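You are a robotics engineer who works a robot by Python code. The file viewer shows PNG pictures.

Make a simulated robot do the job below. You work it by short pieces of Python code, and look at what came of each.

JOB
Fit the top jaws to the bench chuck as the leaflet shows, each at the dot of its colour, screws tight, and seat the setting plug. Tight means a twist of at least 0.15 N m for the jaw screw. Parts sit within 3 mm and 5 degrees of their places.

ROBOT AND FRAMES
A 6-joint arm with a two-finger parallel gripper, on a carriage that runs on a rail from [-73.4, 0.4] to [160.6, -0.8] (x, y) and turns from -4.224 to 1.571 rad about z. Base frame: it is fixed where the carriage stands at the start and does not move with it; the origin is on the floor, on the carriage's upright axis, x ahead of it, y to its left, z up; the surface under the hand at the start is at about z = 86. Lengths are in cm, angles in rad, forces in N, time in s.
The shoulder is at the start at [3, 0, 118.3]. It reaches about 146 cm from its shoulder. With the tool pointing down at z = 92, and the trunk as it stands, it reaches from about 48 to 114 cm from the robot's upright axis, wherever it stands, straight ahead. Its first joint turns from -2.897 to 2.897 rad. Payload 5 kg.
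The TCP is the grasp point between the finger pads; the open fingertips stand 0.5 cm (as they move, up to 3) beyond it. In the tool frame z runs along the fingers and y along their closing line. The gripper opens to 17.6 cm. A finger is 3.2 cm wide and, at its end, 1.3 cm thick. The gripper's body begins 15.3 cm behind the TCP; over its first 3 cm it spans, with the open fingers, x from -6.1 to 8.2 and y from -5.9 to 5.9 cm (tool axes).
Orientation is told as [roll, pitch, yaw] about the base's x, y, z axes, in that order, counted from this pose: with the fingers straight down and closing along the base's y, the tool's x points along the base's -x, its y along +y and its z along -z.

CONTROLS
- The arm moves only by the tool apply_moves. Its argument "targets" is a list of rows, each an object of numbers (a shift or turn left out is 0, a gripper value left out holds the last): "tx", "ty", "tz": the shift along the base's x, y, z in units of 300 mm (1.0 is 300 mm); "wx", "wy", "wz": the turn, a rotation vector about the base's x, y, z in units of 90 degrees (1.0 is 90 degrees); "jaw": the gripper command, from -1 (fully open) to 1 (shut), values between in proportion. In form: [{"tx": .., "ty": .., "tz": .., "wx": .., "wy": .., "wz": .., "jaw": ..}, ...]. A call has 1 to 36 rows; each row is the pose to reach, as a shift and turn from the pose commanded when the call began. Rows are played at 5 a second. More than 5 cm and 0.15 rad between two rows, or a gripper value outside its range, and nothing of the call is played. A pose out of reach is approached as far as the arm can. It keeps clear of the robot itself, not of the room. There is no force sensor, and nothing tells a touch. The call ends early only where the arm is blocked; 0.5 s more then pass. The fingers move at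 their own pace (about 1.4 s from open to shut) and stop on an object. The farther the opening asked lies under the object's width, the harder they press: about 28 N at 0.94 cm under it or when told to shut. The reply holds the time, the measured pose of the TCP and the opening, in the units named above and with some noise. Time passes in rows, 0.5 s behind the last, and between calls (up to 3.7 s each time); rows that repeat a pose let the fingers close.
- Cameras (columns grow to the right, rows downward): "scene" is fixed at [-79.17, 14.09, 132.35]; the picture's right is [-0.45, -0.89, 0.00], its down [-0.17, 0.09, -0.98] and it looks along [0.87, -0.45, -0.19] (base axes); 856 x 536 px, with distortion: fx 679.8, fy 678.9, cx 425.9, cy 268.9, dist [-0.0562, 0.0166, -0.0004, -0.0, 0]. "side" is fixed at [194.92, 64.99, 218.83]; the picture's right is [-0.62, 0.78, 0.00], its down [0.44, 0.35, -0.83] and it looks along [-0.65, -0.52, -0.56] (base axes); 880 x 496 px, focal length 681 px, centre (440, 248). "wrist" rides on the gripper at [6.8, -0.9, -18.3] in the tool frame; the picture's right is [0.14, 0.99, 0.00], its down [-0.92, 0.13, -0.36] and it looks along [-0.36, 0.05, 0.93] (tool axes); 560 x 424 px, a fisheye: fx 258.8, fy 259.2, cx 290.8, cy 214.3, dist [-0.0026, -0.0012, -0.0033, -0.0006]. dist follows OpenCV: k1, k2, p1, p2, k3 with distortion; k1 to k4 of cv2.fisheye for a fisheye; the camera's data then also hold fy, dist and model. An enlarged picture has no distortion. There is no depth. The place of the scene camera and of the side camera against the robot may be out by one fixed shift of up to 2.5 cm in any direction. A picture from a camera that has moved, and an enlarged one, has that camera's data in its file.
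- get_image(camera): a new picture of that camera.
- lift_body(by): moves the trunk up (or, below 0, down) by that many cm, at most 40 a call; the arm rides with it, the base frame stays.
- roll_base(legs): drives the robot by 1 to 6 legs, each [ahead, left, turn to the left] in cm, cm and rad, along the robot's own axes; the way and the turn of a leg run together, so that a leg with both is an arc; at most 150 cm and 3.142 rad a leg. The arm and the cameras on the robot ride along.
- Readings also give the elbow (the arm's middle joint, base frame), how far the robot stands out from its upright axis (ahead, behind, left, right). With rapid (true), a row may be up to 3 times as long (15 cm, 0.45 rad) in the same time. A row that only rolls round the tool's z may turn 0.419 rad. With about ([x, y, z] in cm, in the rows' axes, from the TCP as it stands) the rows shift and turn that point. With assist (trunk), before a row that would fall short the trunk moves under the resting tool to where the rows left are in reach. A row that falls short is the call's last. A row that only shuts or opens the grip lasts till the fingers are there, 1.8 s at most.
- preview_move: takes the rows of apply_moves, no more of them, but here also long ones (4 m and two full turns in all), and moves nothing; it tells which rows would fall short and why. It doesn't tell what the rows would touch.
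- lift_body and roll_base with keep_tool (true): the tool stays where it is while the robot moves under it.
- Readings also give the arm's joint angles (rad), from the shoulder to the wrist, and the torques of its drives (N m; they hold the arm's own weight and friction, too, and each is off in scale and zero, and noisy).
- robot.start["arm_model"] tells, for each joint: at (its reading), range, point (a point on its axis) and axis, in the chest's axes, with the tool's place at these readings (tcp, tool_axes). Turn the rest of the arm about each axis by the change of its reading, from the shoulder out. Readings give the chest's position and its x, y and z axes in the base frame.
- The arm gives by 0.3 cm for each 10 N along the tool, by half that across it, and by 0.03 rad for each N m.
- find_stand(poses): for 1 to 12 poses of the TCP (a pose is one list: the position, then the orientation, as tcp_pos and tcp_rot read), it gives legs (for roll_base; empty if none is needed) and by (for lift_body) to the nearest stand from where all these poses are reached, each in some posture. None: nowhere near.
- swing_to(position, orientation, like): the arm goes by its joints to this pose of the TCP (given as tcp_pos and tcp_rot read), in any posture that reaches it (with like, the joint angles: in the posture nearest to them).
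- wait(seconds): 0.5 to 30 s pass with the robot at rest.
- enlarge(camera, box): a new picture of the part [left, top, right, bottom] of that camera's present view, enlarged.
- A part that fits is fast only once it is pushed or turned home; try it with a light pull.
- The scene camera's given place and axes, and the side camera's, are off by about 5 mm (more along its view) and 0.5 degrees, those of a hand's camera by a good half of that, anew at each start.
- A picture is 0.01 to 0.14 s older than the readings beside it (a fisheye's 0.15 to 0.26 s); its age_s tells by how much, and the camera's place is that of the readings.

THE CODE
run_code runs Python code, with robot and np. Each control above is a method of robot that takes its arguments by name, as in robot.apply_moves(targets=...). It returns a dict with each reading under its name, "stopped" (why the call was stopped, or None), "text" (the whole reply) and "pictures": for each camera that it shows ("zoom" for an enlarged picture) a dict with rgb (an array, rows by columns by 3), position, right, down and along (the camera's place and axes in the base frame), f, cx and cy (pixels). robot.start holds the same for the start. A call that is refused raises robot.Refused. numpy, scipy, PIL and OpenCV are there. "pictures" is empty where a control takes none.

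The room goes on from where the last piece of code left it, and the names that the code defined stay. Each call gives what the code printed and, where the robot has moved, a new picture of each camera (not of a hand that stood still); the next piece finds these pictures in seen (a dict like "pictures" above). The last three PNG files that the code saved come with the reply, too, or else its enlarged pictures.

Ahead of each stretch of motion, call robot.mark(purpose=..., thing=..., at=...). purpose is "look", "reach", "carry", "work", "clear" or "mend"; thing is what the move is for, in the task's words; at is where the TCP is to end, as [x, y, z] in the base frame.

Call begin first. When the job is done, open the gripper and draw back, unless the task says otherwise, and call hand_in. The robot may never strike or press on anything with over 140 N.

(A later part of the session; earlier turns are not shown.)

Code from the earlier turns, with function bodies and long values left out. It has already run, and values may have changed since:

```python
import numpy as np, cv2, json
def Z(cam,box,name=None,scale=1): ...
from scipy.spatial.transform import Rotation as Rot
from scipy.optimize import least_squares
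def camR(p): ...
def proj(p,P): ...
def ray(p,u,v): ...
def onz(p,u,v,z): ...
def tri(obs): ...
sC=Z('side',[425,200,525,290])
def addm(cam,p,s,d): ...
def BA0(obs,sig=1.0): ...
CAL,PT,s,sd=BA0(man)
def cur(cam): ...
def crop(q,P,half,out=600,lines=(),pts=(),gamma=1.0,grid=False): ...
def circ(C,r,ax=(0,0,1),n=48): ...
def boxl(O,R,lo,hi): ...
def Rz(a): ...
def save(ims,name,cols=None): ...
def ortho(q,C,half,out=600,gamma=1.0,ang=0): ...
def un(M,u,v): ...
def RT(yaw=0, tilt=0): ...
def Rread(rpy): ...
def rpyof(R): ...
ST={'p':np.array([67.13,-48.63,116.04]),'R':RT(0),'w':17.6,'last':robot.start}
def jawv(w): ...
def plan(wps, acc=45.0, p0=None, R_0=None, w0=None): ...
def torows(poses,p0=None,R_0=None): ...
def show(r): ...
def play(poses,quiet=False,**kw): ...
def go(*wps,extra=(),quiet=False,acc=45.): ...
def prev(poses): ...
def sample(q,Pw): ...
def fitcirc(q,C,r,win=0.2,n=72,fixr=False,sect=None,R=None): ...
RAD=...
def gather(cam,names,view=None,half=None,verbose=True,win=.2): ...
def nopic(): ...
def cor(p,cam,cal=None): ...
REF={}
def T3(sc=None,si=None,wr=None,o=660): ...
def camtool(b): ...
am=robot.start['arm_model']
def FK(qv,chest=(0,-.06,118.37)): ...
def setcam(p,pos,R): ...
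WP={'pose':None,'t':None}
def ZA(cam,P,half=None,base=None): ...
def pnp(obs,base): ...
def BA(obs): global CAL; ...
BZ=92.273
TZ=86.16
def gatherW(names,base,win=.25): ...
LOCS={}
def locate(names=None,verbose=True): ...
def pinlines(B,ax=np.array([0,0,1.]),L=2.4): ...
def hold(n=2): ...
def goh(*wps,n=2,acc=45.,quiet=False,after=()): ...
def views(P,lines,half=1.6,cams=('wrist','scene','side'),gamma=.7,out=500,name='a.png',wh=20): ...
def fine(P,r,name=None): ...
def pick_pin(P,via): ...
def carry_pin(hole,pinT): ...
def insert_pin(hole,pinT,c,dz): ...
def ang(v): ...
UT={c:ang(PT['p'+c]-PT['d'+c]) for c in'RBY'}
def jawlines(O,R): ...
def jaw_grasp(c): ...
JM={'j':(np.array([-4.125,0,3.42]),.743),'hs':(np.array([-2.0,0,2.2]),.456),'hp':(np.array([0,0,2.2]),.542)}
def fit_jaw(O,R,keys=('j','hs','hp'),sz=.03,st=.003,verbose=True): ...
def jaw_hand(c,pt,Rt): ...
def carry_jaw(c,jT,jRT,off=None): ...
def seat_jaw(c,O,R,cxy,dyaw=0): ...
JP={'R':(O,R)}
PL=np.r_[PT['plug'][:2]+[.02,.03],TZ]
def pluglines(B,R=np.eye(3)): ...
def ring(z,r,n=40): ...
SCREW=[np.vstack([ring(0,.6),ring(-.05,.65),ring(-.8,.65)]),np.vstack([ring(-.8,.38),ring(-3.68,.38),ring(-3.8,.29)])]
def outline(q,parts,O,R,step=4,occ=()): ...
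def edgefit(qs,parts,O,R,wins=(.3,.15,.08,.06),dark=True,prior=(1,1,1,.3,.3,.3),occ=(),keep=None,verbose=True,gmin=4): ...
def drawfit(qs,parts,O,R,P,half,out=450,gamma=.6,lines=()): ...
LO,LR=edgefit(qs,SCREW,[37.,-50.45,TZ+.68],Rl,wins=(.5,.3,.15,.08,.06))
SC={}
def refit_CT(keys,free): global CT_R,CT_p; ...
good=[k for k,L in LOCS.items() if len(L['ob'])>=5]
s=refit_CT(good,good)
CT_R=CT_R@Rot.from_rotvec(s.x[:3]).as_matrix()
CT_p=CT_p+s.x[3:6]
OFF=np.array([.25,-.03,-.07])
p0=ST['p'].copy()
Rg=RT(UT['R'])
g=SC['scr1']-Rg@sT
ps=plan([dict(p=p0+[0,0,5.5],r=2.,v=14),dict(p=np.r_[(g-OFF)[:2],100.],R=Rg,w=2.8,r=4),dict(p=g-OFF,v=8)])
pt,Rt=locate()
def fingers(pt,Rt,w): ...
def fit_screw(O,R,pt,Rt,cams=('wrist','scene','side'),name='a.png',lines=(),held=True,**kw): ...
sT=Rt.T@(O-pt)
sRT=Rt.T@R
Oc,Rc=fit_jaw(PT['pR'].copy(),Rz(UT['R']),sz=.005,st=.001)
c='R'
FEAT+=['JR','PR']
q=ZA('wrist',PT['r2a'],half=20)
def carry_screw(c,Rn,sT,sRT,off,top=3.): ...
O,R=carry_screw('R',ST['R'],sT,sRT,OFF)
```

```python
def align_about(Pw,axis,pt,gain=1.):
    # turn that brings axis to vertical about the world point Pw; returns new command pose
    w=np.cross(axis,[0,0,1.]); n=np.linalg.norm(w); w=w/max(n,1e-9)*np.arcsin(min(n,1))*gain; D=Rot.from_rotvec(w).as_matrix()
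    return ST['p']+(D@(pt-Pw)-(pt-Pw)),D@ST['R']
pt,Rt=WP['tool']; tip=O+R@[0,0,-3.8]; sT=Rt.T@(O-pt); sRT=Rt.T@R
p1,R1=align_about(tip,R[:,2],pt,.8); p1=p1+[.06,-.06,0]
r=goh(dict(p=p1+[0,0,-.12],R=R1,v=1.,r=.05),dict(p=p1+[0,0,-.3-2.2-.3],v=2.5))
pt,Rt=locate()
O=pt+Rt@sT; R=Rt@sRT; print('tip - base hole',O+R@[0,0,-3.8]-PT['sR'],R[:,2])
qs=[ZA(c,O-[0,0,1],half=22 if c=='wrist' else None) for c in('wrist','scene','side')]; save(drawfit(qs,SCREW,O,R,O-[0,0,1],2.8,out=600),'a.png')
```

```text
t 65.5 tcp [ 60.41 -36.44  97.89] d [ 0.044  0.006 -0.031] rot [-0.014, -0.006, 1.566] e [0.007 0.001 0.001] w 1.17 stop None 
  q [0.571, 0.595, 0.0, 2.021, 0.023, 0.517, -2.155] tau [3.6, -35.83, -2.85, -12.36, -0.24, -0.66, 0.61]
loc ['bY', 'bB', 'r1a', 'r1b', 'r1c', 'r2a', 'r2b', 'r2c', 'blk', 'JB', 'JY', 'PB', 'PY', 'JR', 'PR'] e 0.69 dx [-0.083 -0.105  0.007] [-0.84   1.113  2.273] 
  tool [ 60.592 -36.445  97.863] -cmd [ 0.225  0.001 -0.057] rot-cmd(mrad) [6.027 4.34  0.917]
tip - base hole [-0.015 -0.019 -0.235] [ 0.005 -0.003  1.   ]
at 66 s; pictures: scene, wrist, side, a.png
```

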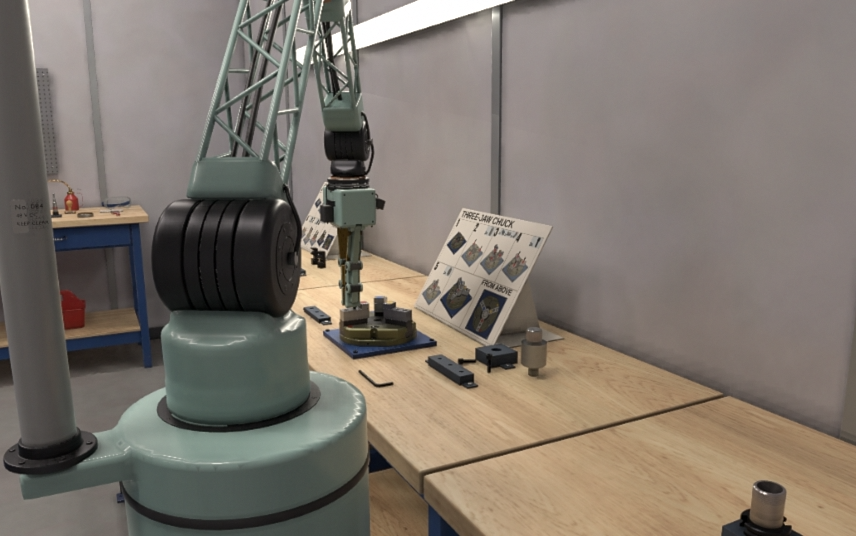

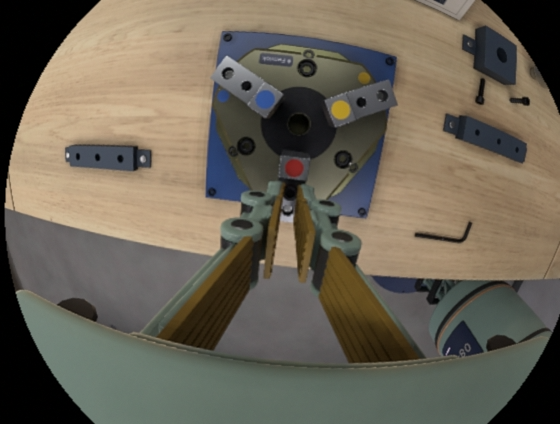

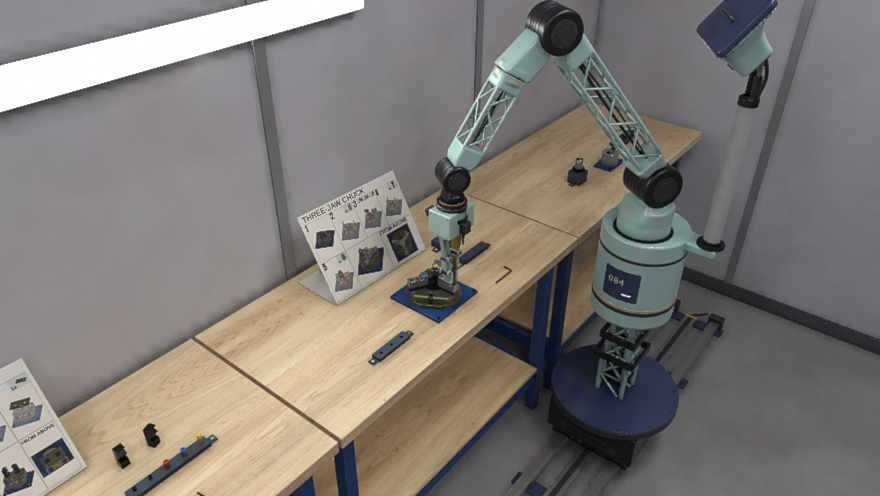

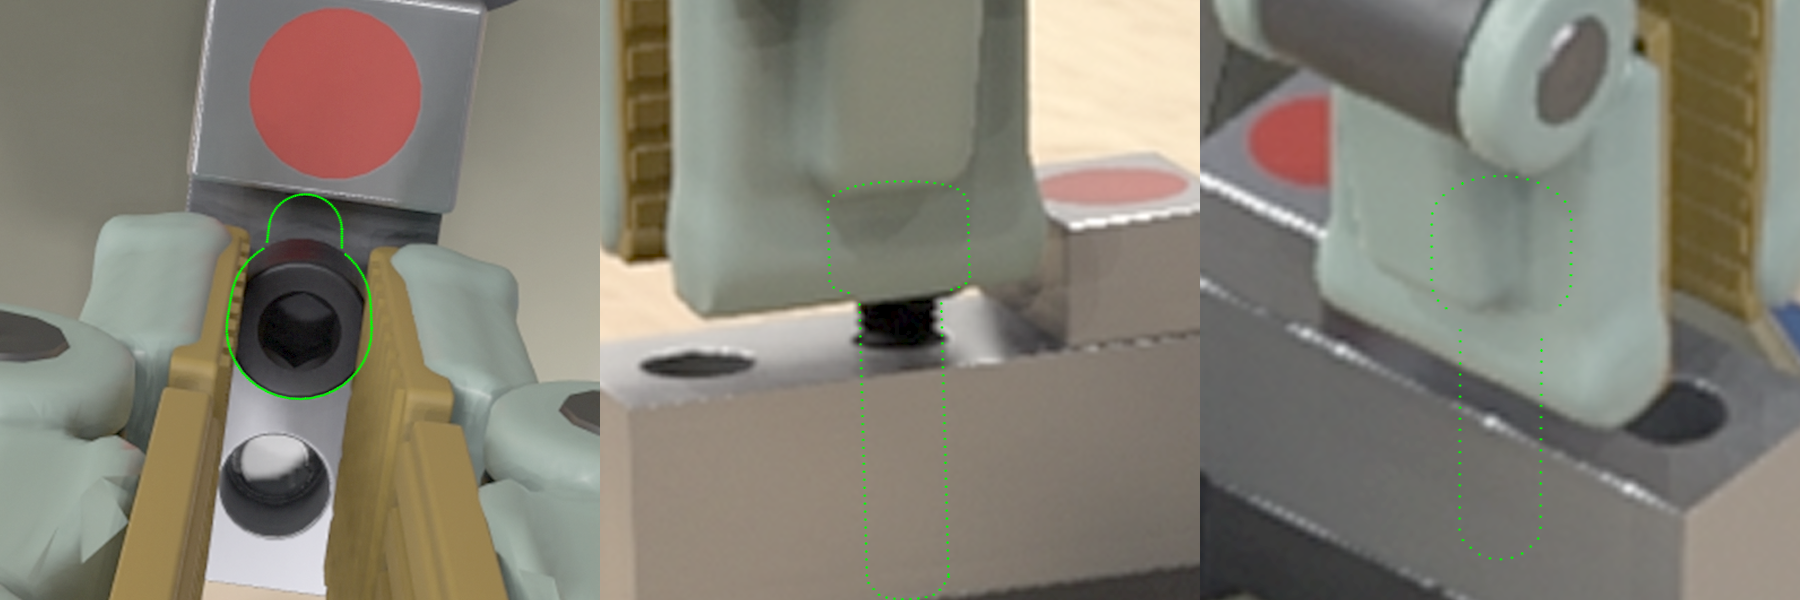

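```python
r=goh(dict(p=ST['p']+[0.01,0.01,-.45],v=1.2))
pt,Rt=locate()
O=pt+Rt@sT; R=Rt@sRT; print('tip - base hole',O+R@[0,0,-3.8]-PT['sR'],R[:,2])
qs=[ZA(c,O-[0,0,1],half=22 if c=='wrist' else None) for c in('wrist','scene','side')]; save(drawfit(qs,SCREW,O,R,O-[0,0,1],2.8,out=600),'a.png')
```

```text
t 66.6 tcp [ 60.41 -36.42  97.88] d [0.034 0.016 0.409] rot [-0.014, 0.002, 1.564] e [-0.001  0.001 -0.001] w 1.17 stop None 
  q [0.567, 0.595, 0.0, 2.023, 0.014, 0.511, -2.147] tau [3.67, -33.92, -4.86, -8.71, 0.18, -0.78, 0.83]
loc ['bY', 'bB', 'r1a', 'r1b', 'r1c', 'r2a', 'r2b', 'r2c', 'blk', 'JB', 'JY', 'PB', 'PY', 'JR', 'PR'] e 0.75 dx [-0.032 -0.15  -0.047] [2.45  2.43  1.838] 
  tool [ 60.586 -36.439  97.854] -cmd [ 0.21  -0.003  0.383] rot-cmd(mrad) [3.854 2.475 0.996]
tip - base hole [-0.009 -0.026 -0.242] [ 0.003 -0.001  1.   ]
at 67 s; pictures: scene, wrist, side, a.png
```

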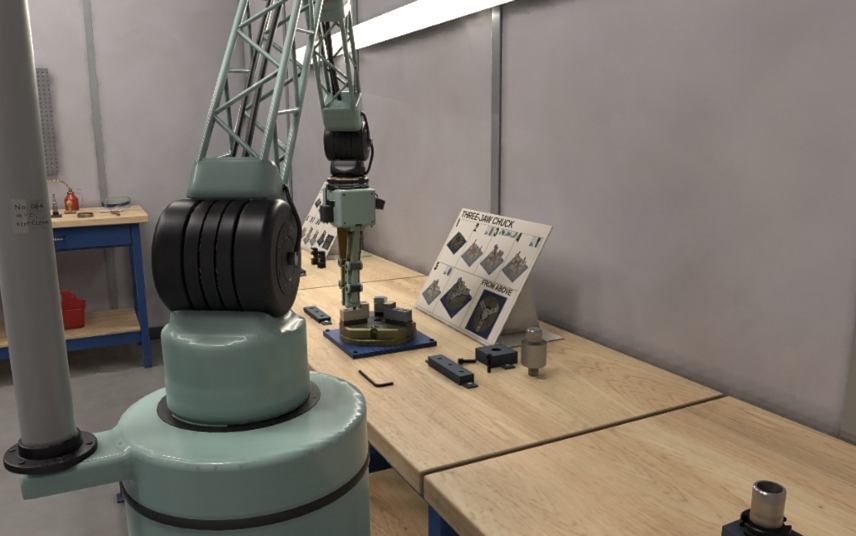

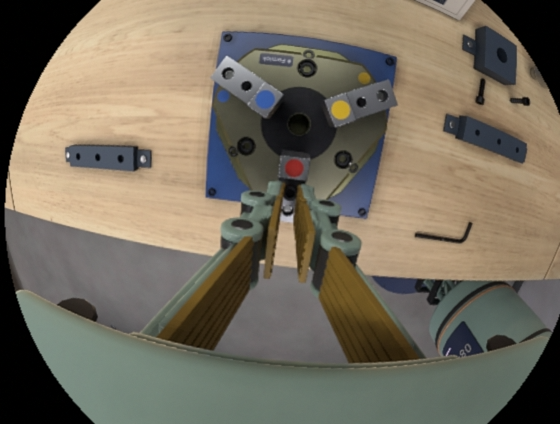

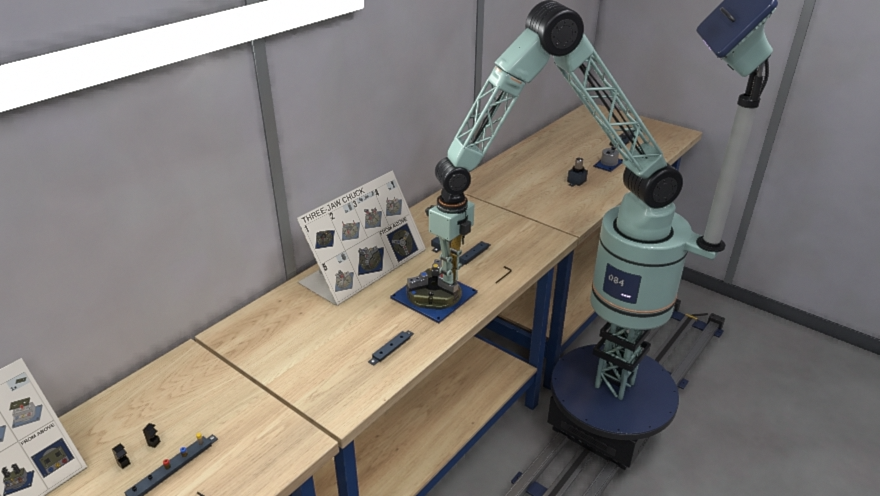

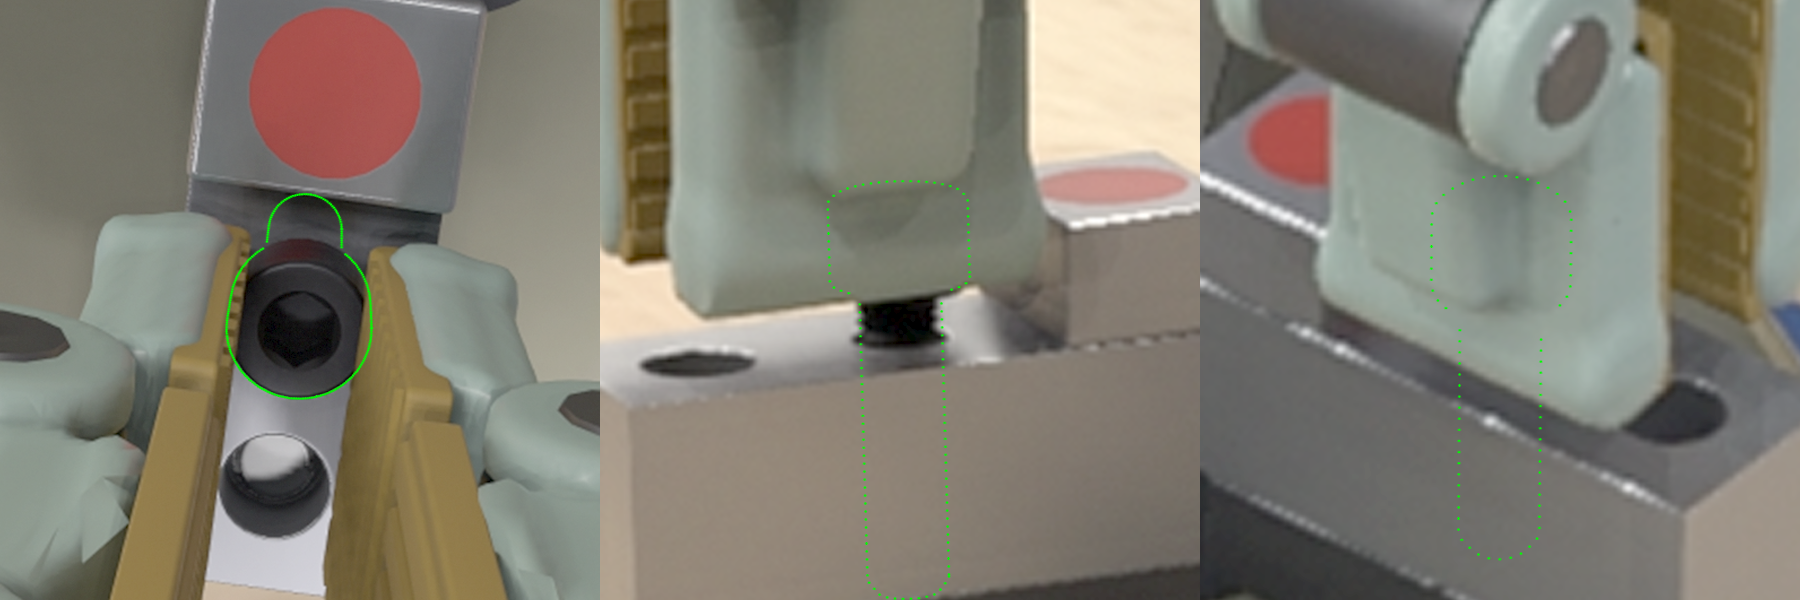

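```python
JI=[0,1,3,4,5,6]; RNG=np.array(am['range'])
def FKall(qv,chest):
    R=np.eye(3); t=np.zeros(3); pts=[]
    for a0,a,pt,ax in zip(am['at'],qv,am['point'],am['axis']):
        pt=np.array(pt); pts.append(R@pt+t+chest); ax=np.array(ax,float)
        if np.linalg.norm(ax)<.5: continue
        Rj=Rot.from_rotvec(ax/np.linalg.norm(ax)*(a-a0)).as_matrix(); t=t+R@(pt-Rj@pt); R=R@Rj
    return R@np.array(am['tcp'])+t+chest,R@np.array(am['tool_axes']).T,np.array(pts)
def IK(p,R,q0,chest=(0,-.06,118.37)):
    q0=np.array(q0,float); chest=np.array(chest)
    def res(x):
        q=q0.copy(); q[JI]=x; a,b,_=FKall(q,chest); return np.r_[a-p,30*Rot.from_matrix(b@R.T).as_rotvec()]
    s=least_squares(res,q0[JI]); q=q0.copy(); q[JI]=s.x
    return q,np.linalg.norm(s.fun),np.min(np.minimum(q-RNG[:,0],RNG[:,1]-q)[JI])
def track(poses,chest=(0,-.06,118.37),q0=None,every=1):
    q=np.array(ST['last']['joint angles'] if q0 is None else q0); out=[]
    for p,R,w in poses:
        q,e,m=IK(p,R,q,chest); out.append(np.r_[q,e,m])
    return np.array(out)
LO,LR=edgefit([REF['lie2'],REF['lie']['wrist'],REF['lie']['scene'],cor(sC,'side')],SCREW,LO,LR,wins=(.15,.08,.06)); print(LO,LR[:,2])
yl=ang(LR[:,2]); dip=np.arcsin(LR[2,2]); TL=np.radians(50)
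Rg=RT(yl,TL); print(np.degrees([yl,dip]),Rg[:,2],Rg[:,0])
hc=LO+LR@[0,0,-.4]
# lowest pad corner (tool -x, +z) 1.2 mm over the bench, 1 mm towards the tip
cornerT=np.array([-1.6,0,2.8]); cw=np.r_[(hc-.1*LR[:,2])[:2],TZ+.12]; gL=cw-Rg@cornerT; print(gL,'head centre in tool',Rg.T@(hc-gL))
p0=ST['p'].copy()
ps=plan([dict(p=p0+[0,0,4],r=2.,v=14),dict(p=gL-OFF-Rg[:,2]*2+[0,0,8],R=Rg,w=2.8,r=4),dict(p=gL-OFF,v=8)])
T=track(ps); print(T[[0,len(T)//2,-3,-1]],T[:,-1].min()); prev(ps)
nopic()
```

```text
fit d [-0.012 -0.003  0.001] rot(deg) [0.589 5.617 0.716] n [192, 175, 132, 62] med 0.75
[ 37.527 -50.9    86.895] [0.135 0.985 0.108]
[82.22   6.201] [-0.104 -0.759 -0.643] [-0.087 -0.637  0.766]
[ 37.611 -50.286  89.305] head centre in tool [-1.226 -0.     2.356]
[[ 0.569  0.589  0.     2.022  0.014  0.518 -2.145  0.     0.543]
 [ 0.546  0.617  0.     2.516 -1.981  0.799 -0.015  0.     0.05 ]
 [ 0.575  0.805  0.     2.534 -2.142  0.969  0.218  0.     0.031]
 [ 0.583  0.856  0.     2.524 -2.171  0.993  0.257  0.     0.042]] 0.021560541054471916
14 every row is in reach
at 67 s; pictures: scene, wrist, side
```

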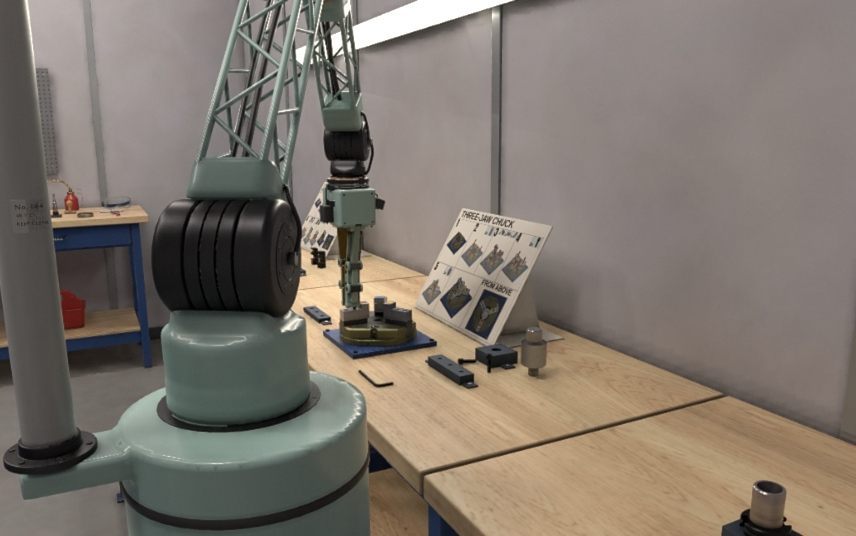

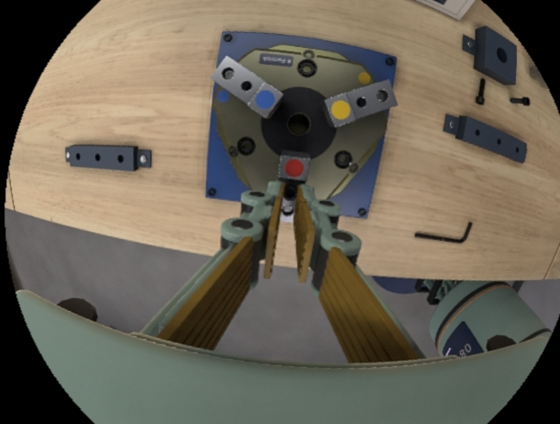

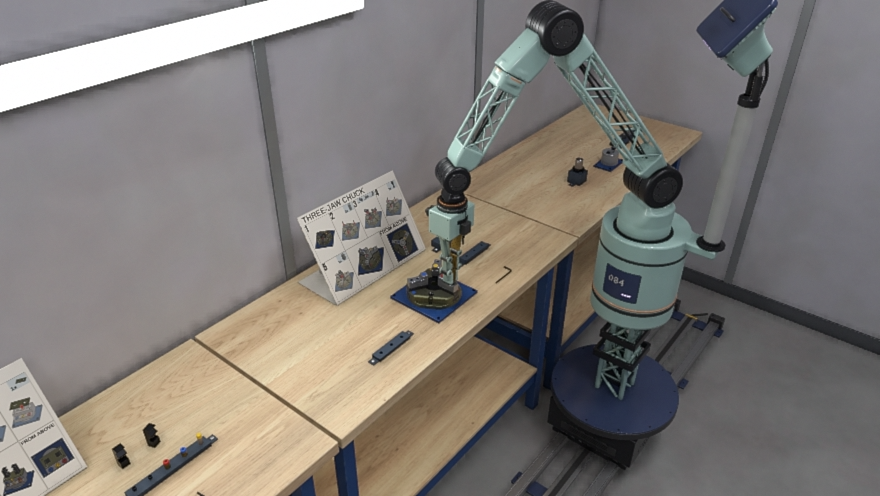

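```python
p0=ST['p'].copy()
robot.mark(purpose='clear',thing='jaw screw',at=[60.6,-36.4,102.])
play([(p0+[0,0,.35],ST['R'],0.),(p0+[0,0,.38],ST['R'],1.5),(p0+[0,0,.4],ST['R'],2.8)],quiet=True)
p0=ST['p'].copy()
hv=gL-OFF+[0,0,1.3]
ps=plan([dict(p=p0+[0,0,4],r=2.,v=12),dict(p=np.array([47,-46,99.]),R=RT(yl,TL*.55),r=5,om=.5,v=16),dict(p=hv+[0,0,5],R=Rg,r=3,om=.5,v=14),dict(p=hv,v=7)])
T=track(ps); print(len(ps),np.abs(np.diff(T[:,:7],axis=0)).max(0),T[:,-1].min())
robot.mark(purpose='reach',thing='jaw screw',at=[float(t) for t in gL])
r=play(ps+[ps[-1]]*2)
pt,Rt=locate()
def padlines(pt,Rt,w,zt=2.8): return [pt+np.array([[-1.6,s*w/2,-1],[-1.6,s*w/2,zt],[1.6,s*w/2,zt],[1.6,s*w/2,-1]])@Rt.T for s in(1,-1)]
views(hc+[0,0,1.2],padlines(pt,Rt,2.8),half=4,out=640,wh=45);
```

```text
15 [0.004 0.06  0.    0.06  0.332 0.135 0.346] 0.03239644778494499
t 71.6 tcp [ 37.33 -50.22  90.61] d [-0.031  0.036 -0.065] rot [0.006, 0.871, 1.436] e [ 0.002  0.004 -0.004] w 2.78 stop None 
  q [0.581, 0.826, 0.0, 2.524, -2.15, 0.974, 0.225] tau [3.96, -36.13, -3.9, 3.24, 0.36, 1.55, 0.61]
loc ['r2a', 'r2c', 'blk', 'PY'] e 0.54 dx [-0.058 -0.131  0.076] [-3.457  2.774  0.004] 
  tool [ 37.616 -50.417  90.689] -cmd [ 0.255 -0.16   0.014] rot-cmd(mrad) [ 0.744  2.963 -4.308]
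at 72 s; pictures: scene, wrist, side, a.png
```

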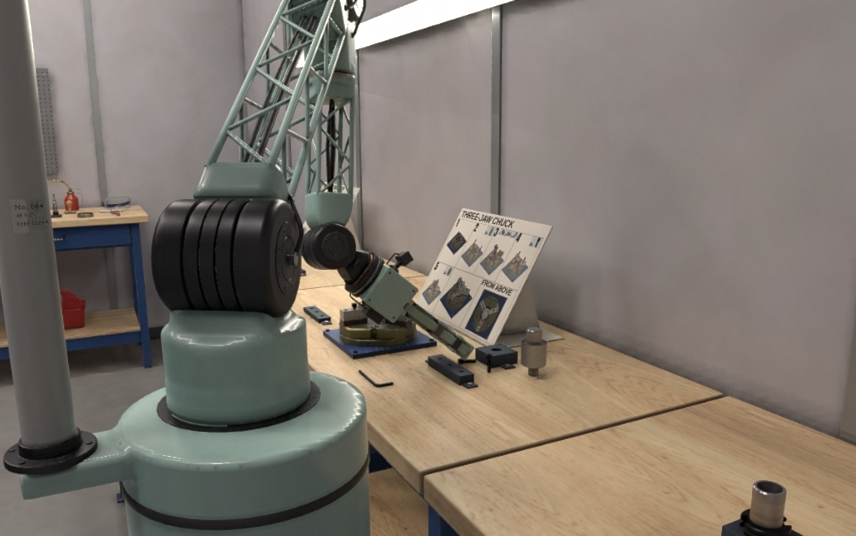

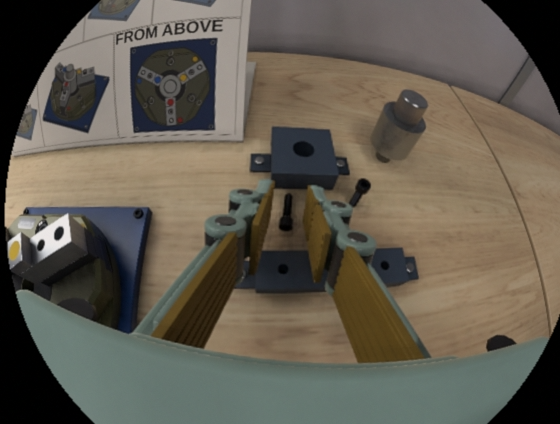

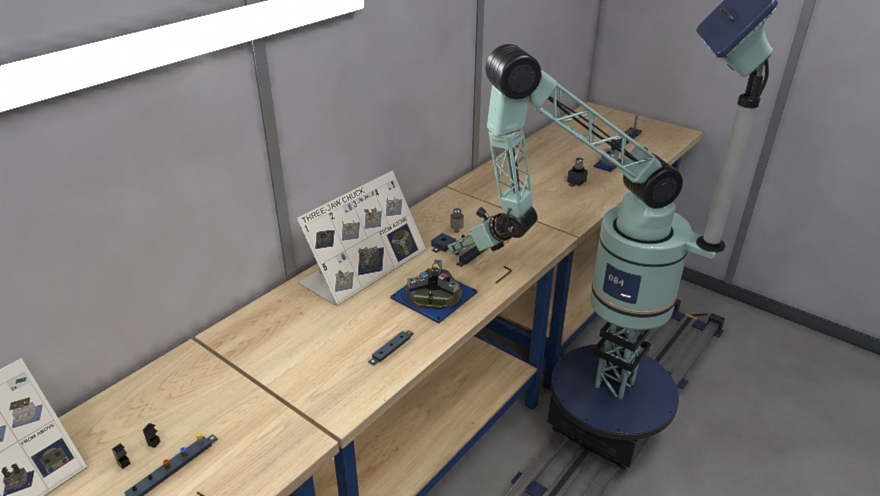

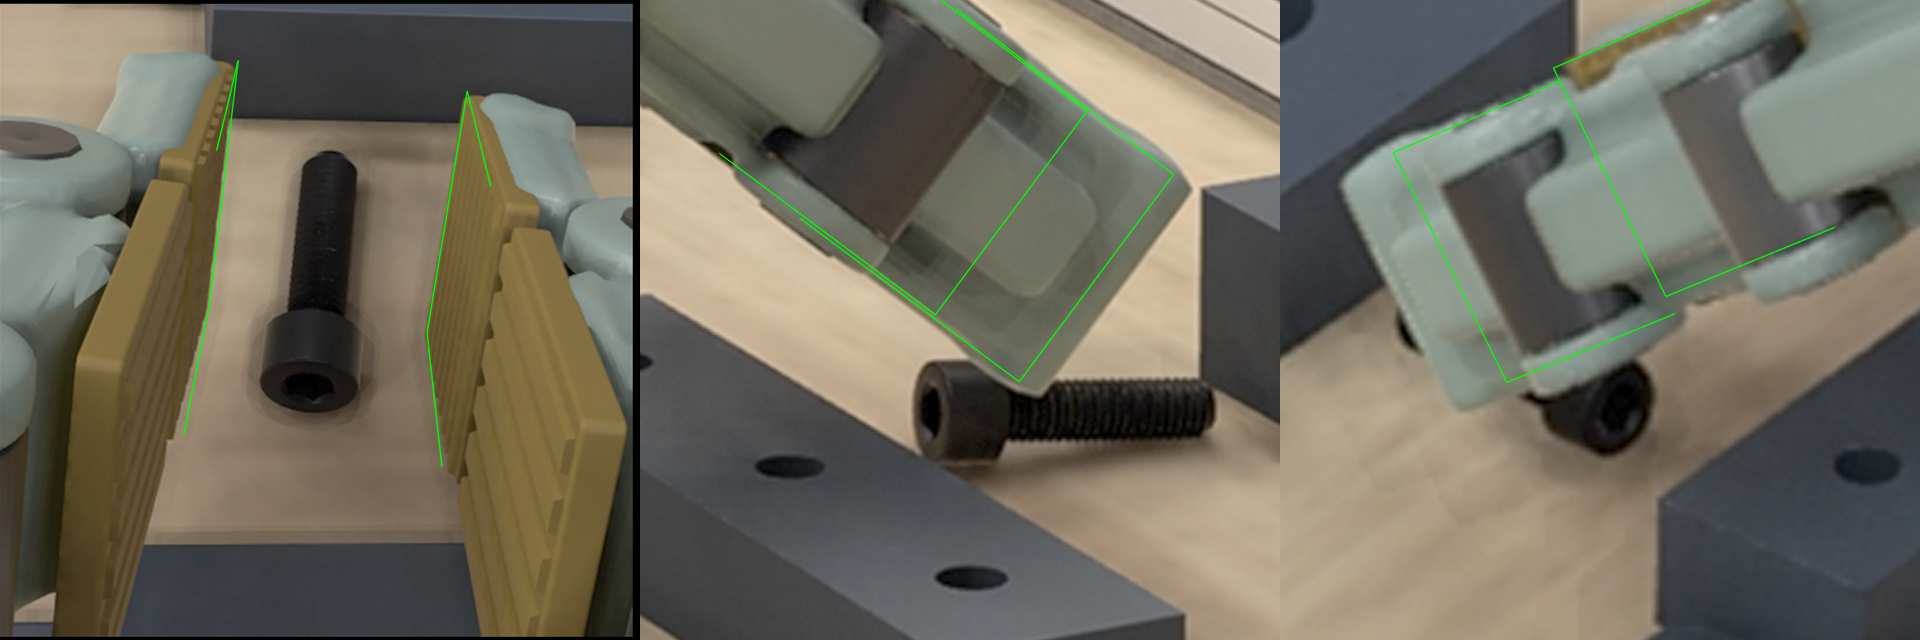

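```python
REF['plugw']=ZA('wrist',PL+[0,0,5],half=45)
t=ST['p']+(gL-pt)+[0,0,.02]
ps=plan([dict(p=t,v=3)]); r=play(ps+[(ps[-1][0],ps[-1][1],0.)]*2)
pt,Rt=locate()
O,R=fit_screw(LO,LR,pt,Rt,wins=(.15,.08,.06),prior=(.3,.3,.1,.05,.05,.05)); sT=Rt.T@(O-pt); sRT=Rt.T@R; print(sT,sRT[:,2],O,R[:,2])
```

```text
t 73.5 tcp [ 37.43 -50.09  89.19] d [ 0.075  0.036 -0.122] rot [0.006, 0.871, 1.436] e [ 0.002  0.004 -0.004] w 1.31 stop None 
  q [0.581, 0.857, 0.0, 2.522, -2.166, 0.99, 0.251] tau [3.66, -35.58, -4.48, 2.79, 0.68, 1.76, 0.96]
loc ['r2a', 'r2c', 'blk', 'PY'] e 0.82 dx [-0.146 -0.191  0.07 ] [-0.319  4.087  0.207] 
  tool [ 37.531 -50.33   89.318] -cmd [ 0.175 -0.204  0.006] rot-cmd(mrad) [ 2.372  3.253 -3.506]
fit d [-0.051  0.012  0.037] rot(deg) [ 0.788 -0.112  0.478] n [96, 53] med 0.38
[-1.464 -0.032  1.966] [-0.546  0.012 -0.838] [ 37.476 -50.888  86.932] [0.126 0.985 0.122]
at 74 s; pictures: scene, wrist, side, a.png
```

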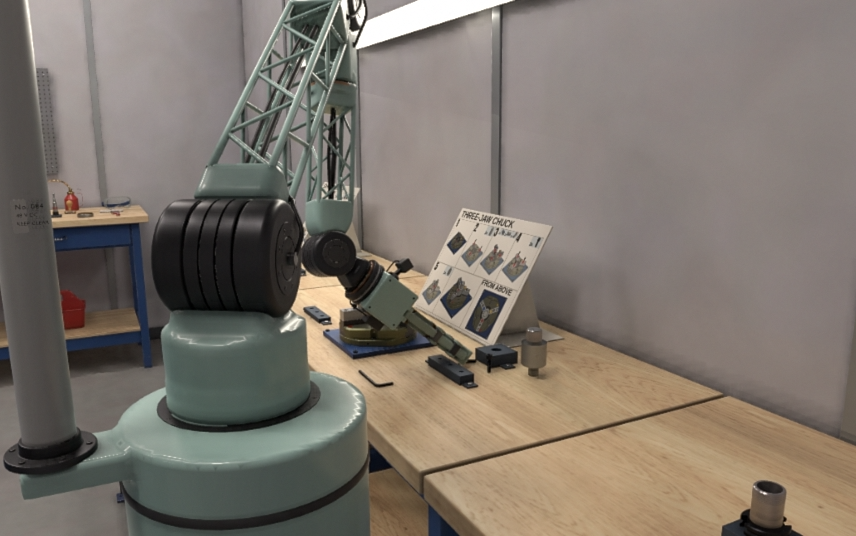

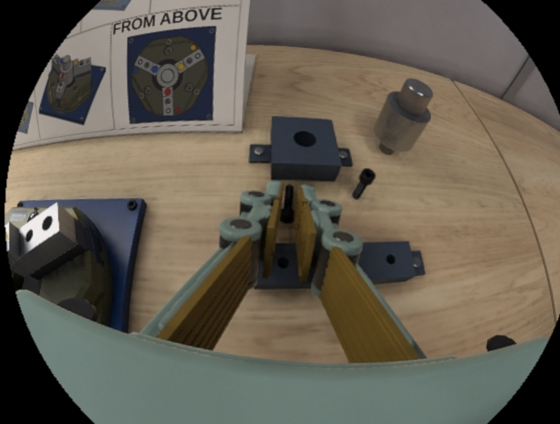

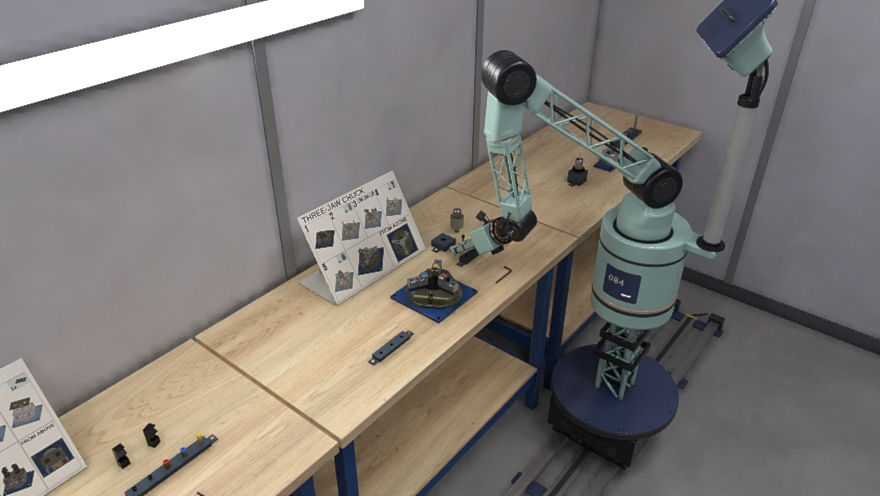

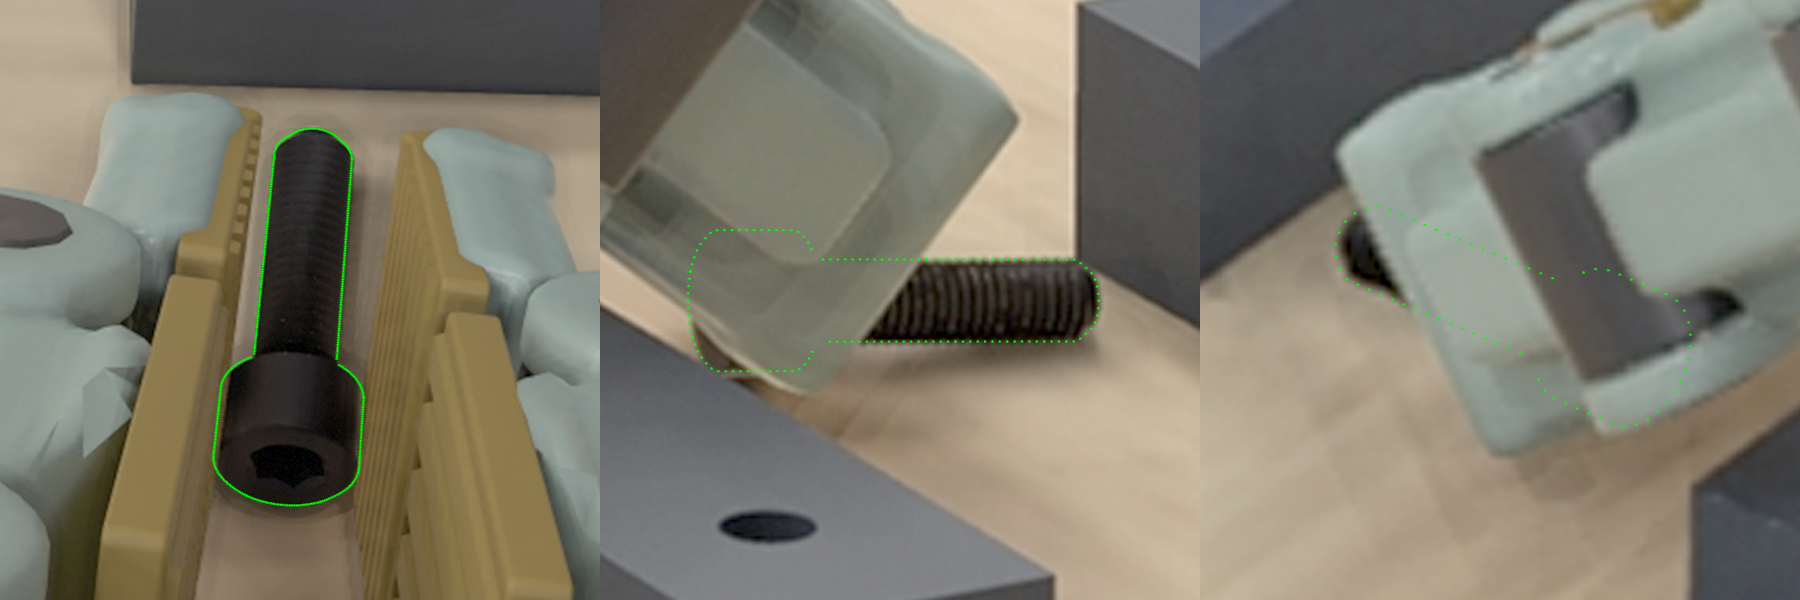

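```python
def upright(Rn,axT):
    a=Rn@axT; w=np.cross(a,[0,0,1.]); n=np.linalg.norm(w); return Rot.from_rotvec(w/max(n,1e-9)*np.arcsin(n)).as_matrix()@Rn
RB=Rot.from_rotvec([-.003,-.002,0]).as_matrix()   # the hand's usual lean against its command
tl=-np.arctan2(-sRT[0,2],-sRT[2,2]); Rn=upright(RT(UT['Y']+np.pi,tl),sRT[:,2]); print(np.degrees(tl),Rn[:,2],Rn@sRT[:,2])
tipT=sT+sRT@[0,0,-3.8]; h=PT['SY']+[0,0,.35]-Rn@tipT; p0=ST['p'].copy()
ps=plan([dict(p=p0+[0,0,5],r=2.5,v=10),dict(p=np.array([45,-49,102.]),R=RT(np.radians(58),np.radians(8)),r=5,om=.55,v=16),dict(p=h-OFF+[0,0,4],R=RB@Rn,r=2.5,om=.55,v=14),dict(p=h-OFF,v=5)])
T=track(ps); print(len(ps),np.abs(np.diff(T[:,:7],axis=0)).max(0),T[:,-1].min(),T[-1]); 
tips=np.array([p+R@tipT for p,R,w in ps]); print(tips[::2])
if T[:,-1].min()>0.02 and np.abs(np.diff(T[:,:7],axis=0)).max()<.45:
    robot.mark(purpose='carry',thing='jaw screw',at=[float(t) for t in h-[0,0,1.7]])
    r=play(ps+[ps[-1]]*2)
    pt,Rt=locate()
    O,R=fit_screw(pt+Rt@sT,Rt@sRT,pt,Rt,wins=(.2,.12,.08,.06),prior=(.1,.1,.1,.05,.05,.01),lines=[circ(PT['SY'],.452)])
    print('tip-hole',O+R@[0,0,-3.8]-PT['SY'],'pred',pt+Rt@tipT-PT['SY'],'axis',R[:,2])
```

```text
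-33.11361172894188 [ 0.469  0.28  -0.838] [ 0. -0.  1.]
21 [0.032 0.077 0.    0.059 0.333 0.146 0.306] 0.03264401180414911 [ 1.013  0.631  0.     2.076  1.014  0.699 -2.412  0.     0.49 ]
[[ 36.845 -54.434  87.355]
 [ 37.325 -54.19   91.317]
 [ 39.117 -53.217  93.055]
 [ 41.046 -52.105  94.436]
 [ 43.22  -50.878  95.67 ]
 [ 45.678 -49.595  96.627]
 [ 48.359 -48.338  97.333]
 [ 51.186 -47.17   97.863]
 [ 54.064 -46.111  98.304]
 [ 55.566 -45.61   96.598]
 [ 55.566 -45.61   94.894]]
t 78.3 tcp [ 53.52 -46.76  99.5 ] d [-0.029 -0.042 -0.04 ] rot [0.01, -0.578, 0.511] e [-0.     0.    -0.002] w 1.31 stop None 
  q [1.014, 0.63, 0.0, 2.073, 1.011, 0.7, -2.409] tau [3.44, -36.68, -3.99, -9.96, 0.81, 0.69, 1.06]
loc ['bY', 'r2a', 'PY'] e 0.02 dx [ 0.181  0.152 -0.015] [1.834 0.035 0.163] 
  tool [ 53.876 -46.768  99.537] -cmd [ 0.327 -0.049 -0.003] rot-cmd(mrad) [3.347 0.313 2.509]
fit d [-0.021 -0.007 -0.001] rot(deg) [0.709 0.686 0.005] n [81, 28, 49] med 0.50
tip-hole [0.016 0.027 0.42 ] pred [ 0.082 -0.013  0.421] axis [ 0.01  -0.013  1.   ]
at 78 s; pictures: scene, wrist, side, a.png
```

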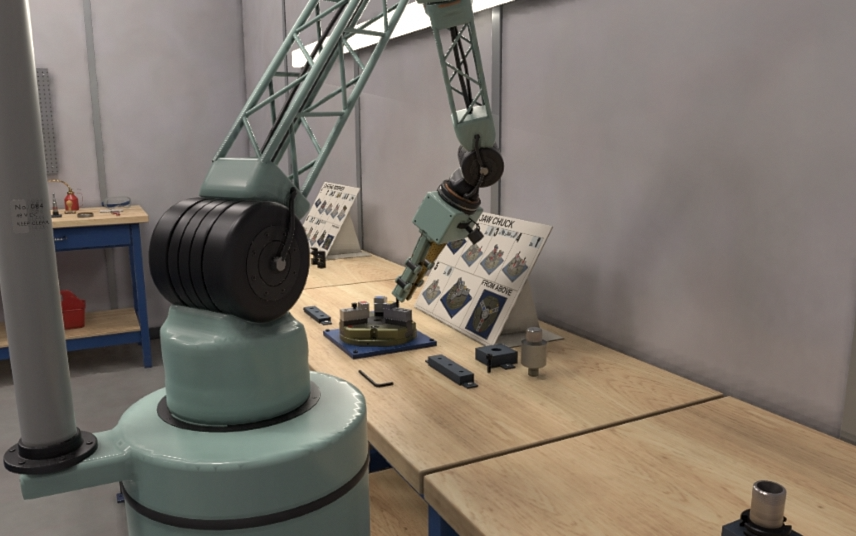

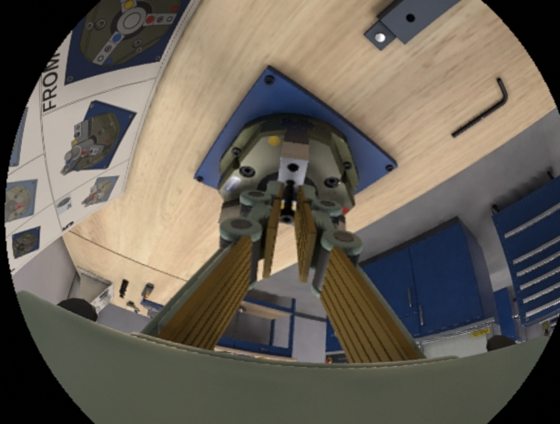

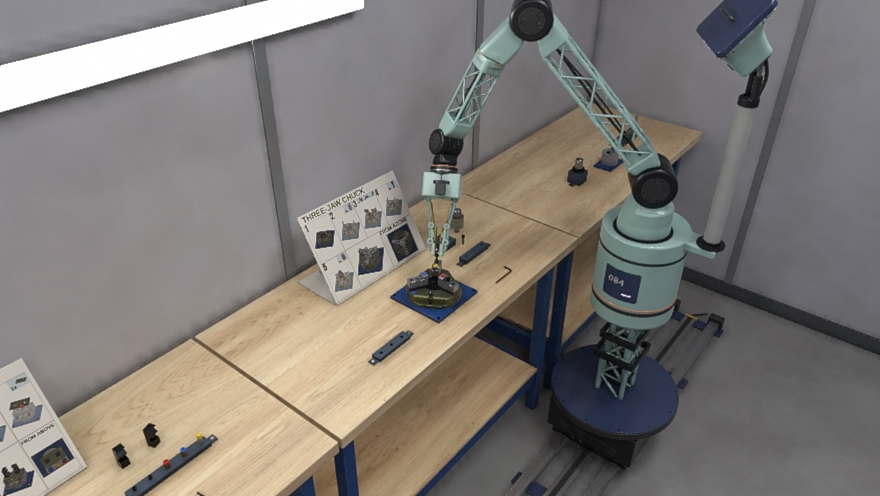

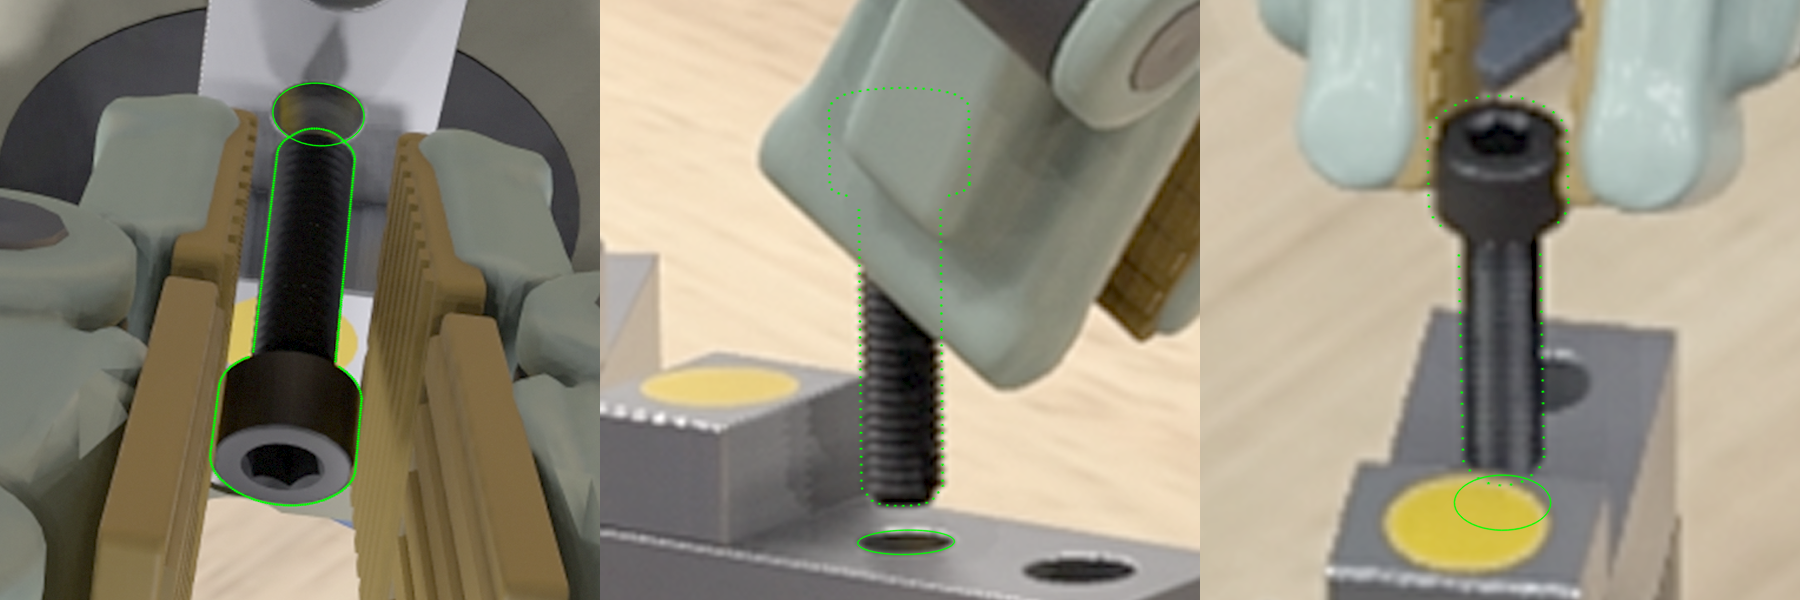

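```python
tip=O+R@[0,0,-3.8]; sT=Rt.T@(O-pt); sRT=Rt.T@R
low=(pt+Rt@[1.65,0,2.87])[2]-(BZ+2.2); print(low)
p1,R1=align_about(tip,R[:,2],pt,.8); p1=p1+[-.02,-.025,0]
r=goh(dict(p=p1+[0,0,-.2],R=R1,v=1.,r=.05),dict(p=p1+[0,0,-(low-.15)],v=2.))
pt,Rt=locate()
O,R=fit_screw(pt+Rt@sT,Rt@sRT,pt,Rt,wins=(.08,.06),prior=(.05,.05,.05,.02,.02,.01),keep=lambda q,s:s[0][2]>-2.4,lines=[circ(PT['SY'],.452)]); print('tip - base hole',O+R@[0,0,-3.8]-PT['sY'],R[:,2])
```

```text
1.75971502271058
t 79.8 tcp [ 53.54 -46.75  97.88] d [ 0.05  -0.054 -0.046] rot [0.002, -0.581, 0.518] e [0.006 0.002 0.   ] w 1.31 stop None 
  q [1.016, 0.653, 0.0, 2.084, 1.054, 0.682, -2.466] tau [3.19, -38.96, -5.15, -9.53, 0.23, 0.62, 0.83]
loc ['bY', 'r2a', 'PY'] e 0.19 dx [ 0.096  0.087 -0.001] [0.936 1.561 0.553] 
  tool [ 53.862 -46.662  97.879] -cmd [ 0.372  0.034 -0.047] rot-cmd(mrad) [9.771 4.084 3.577]
fit d [-0.001  0.001 -0.004] rot(deg) [-0.027 -0.005  0.002] n [45, 18] med 0.21
tip - base hole [0.075 0.113 0.962] [ 0.006 -0.009  1.   ]
at 80 s; pictures: scene, wrist, side, a.png
```

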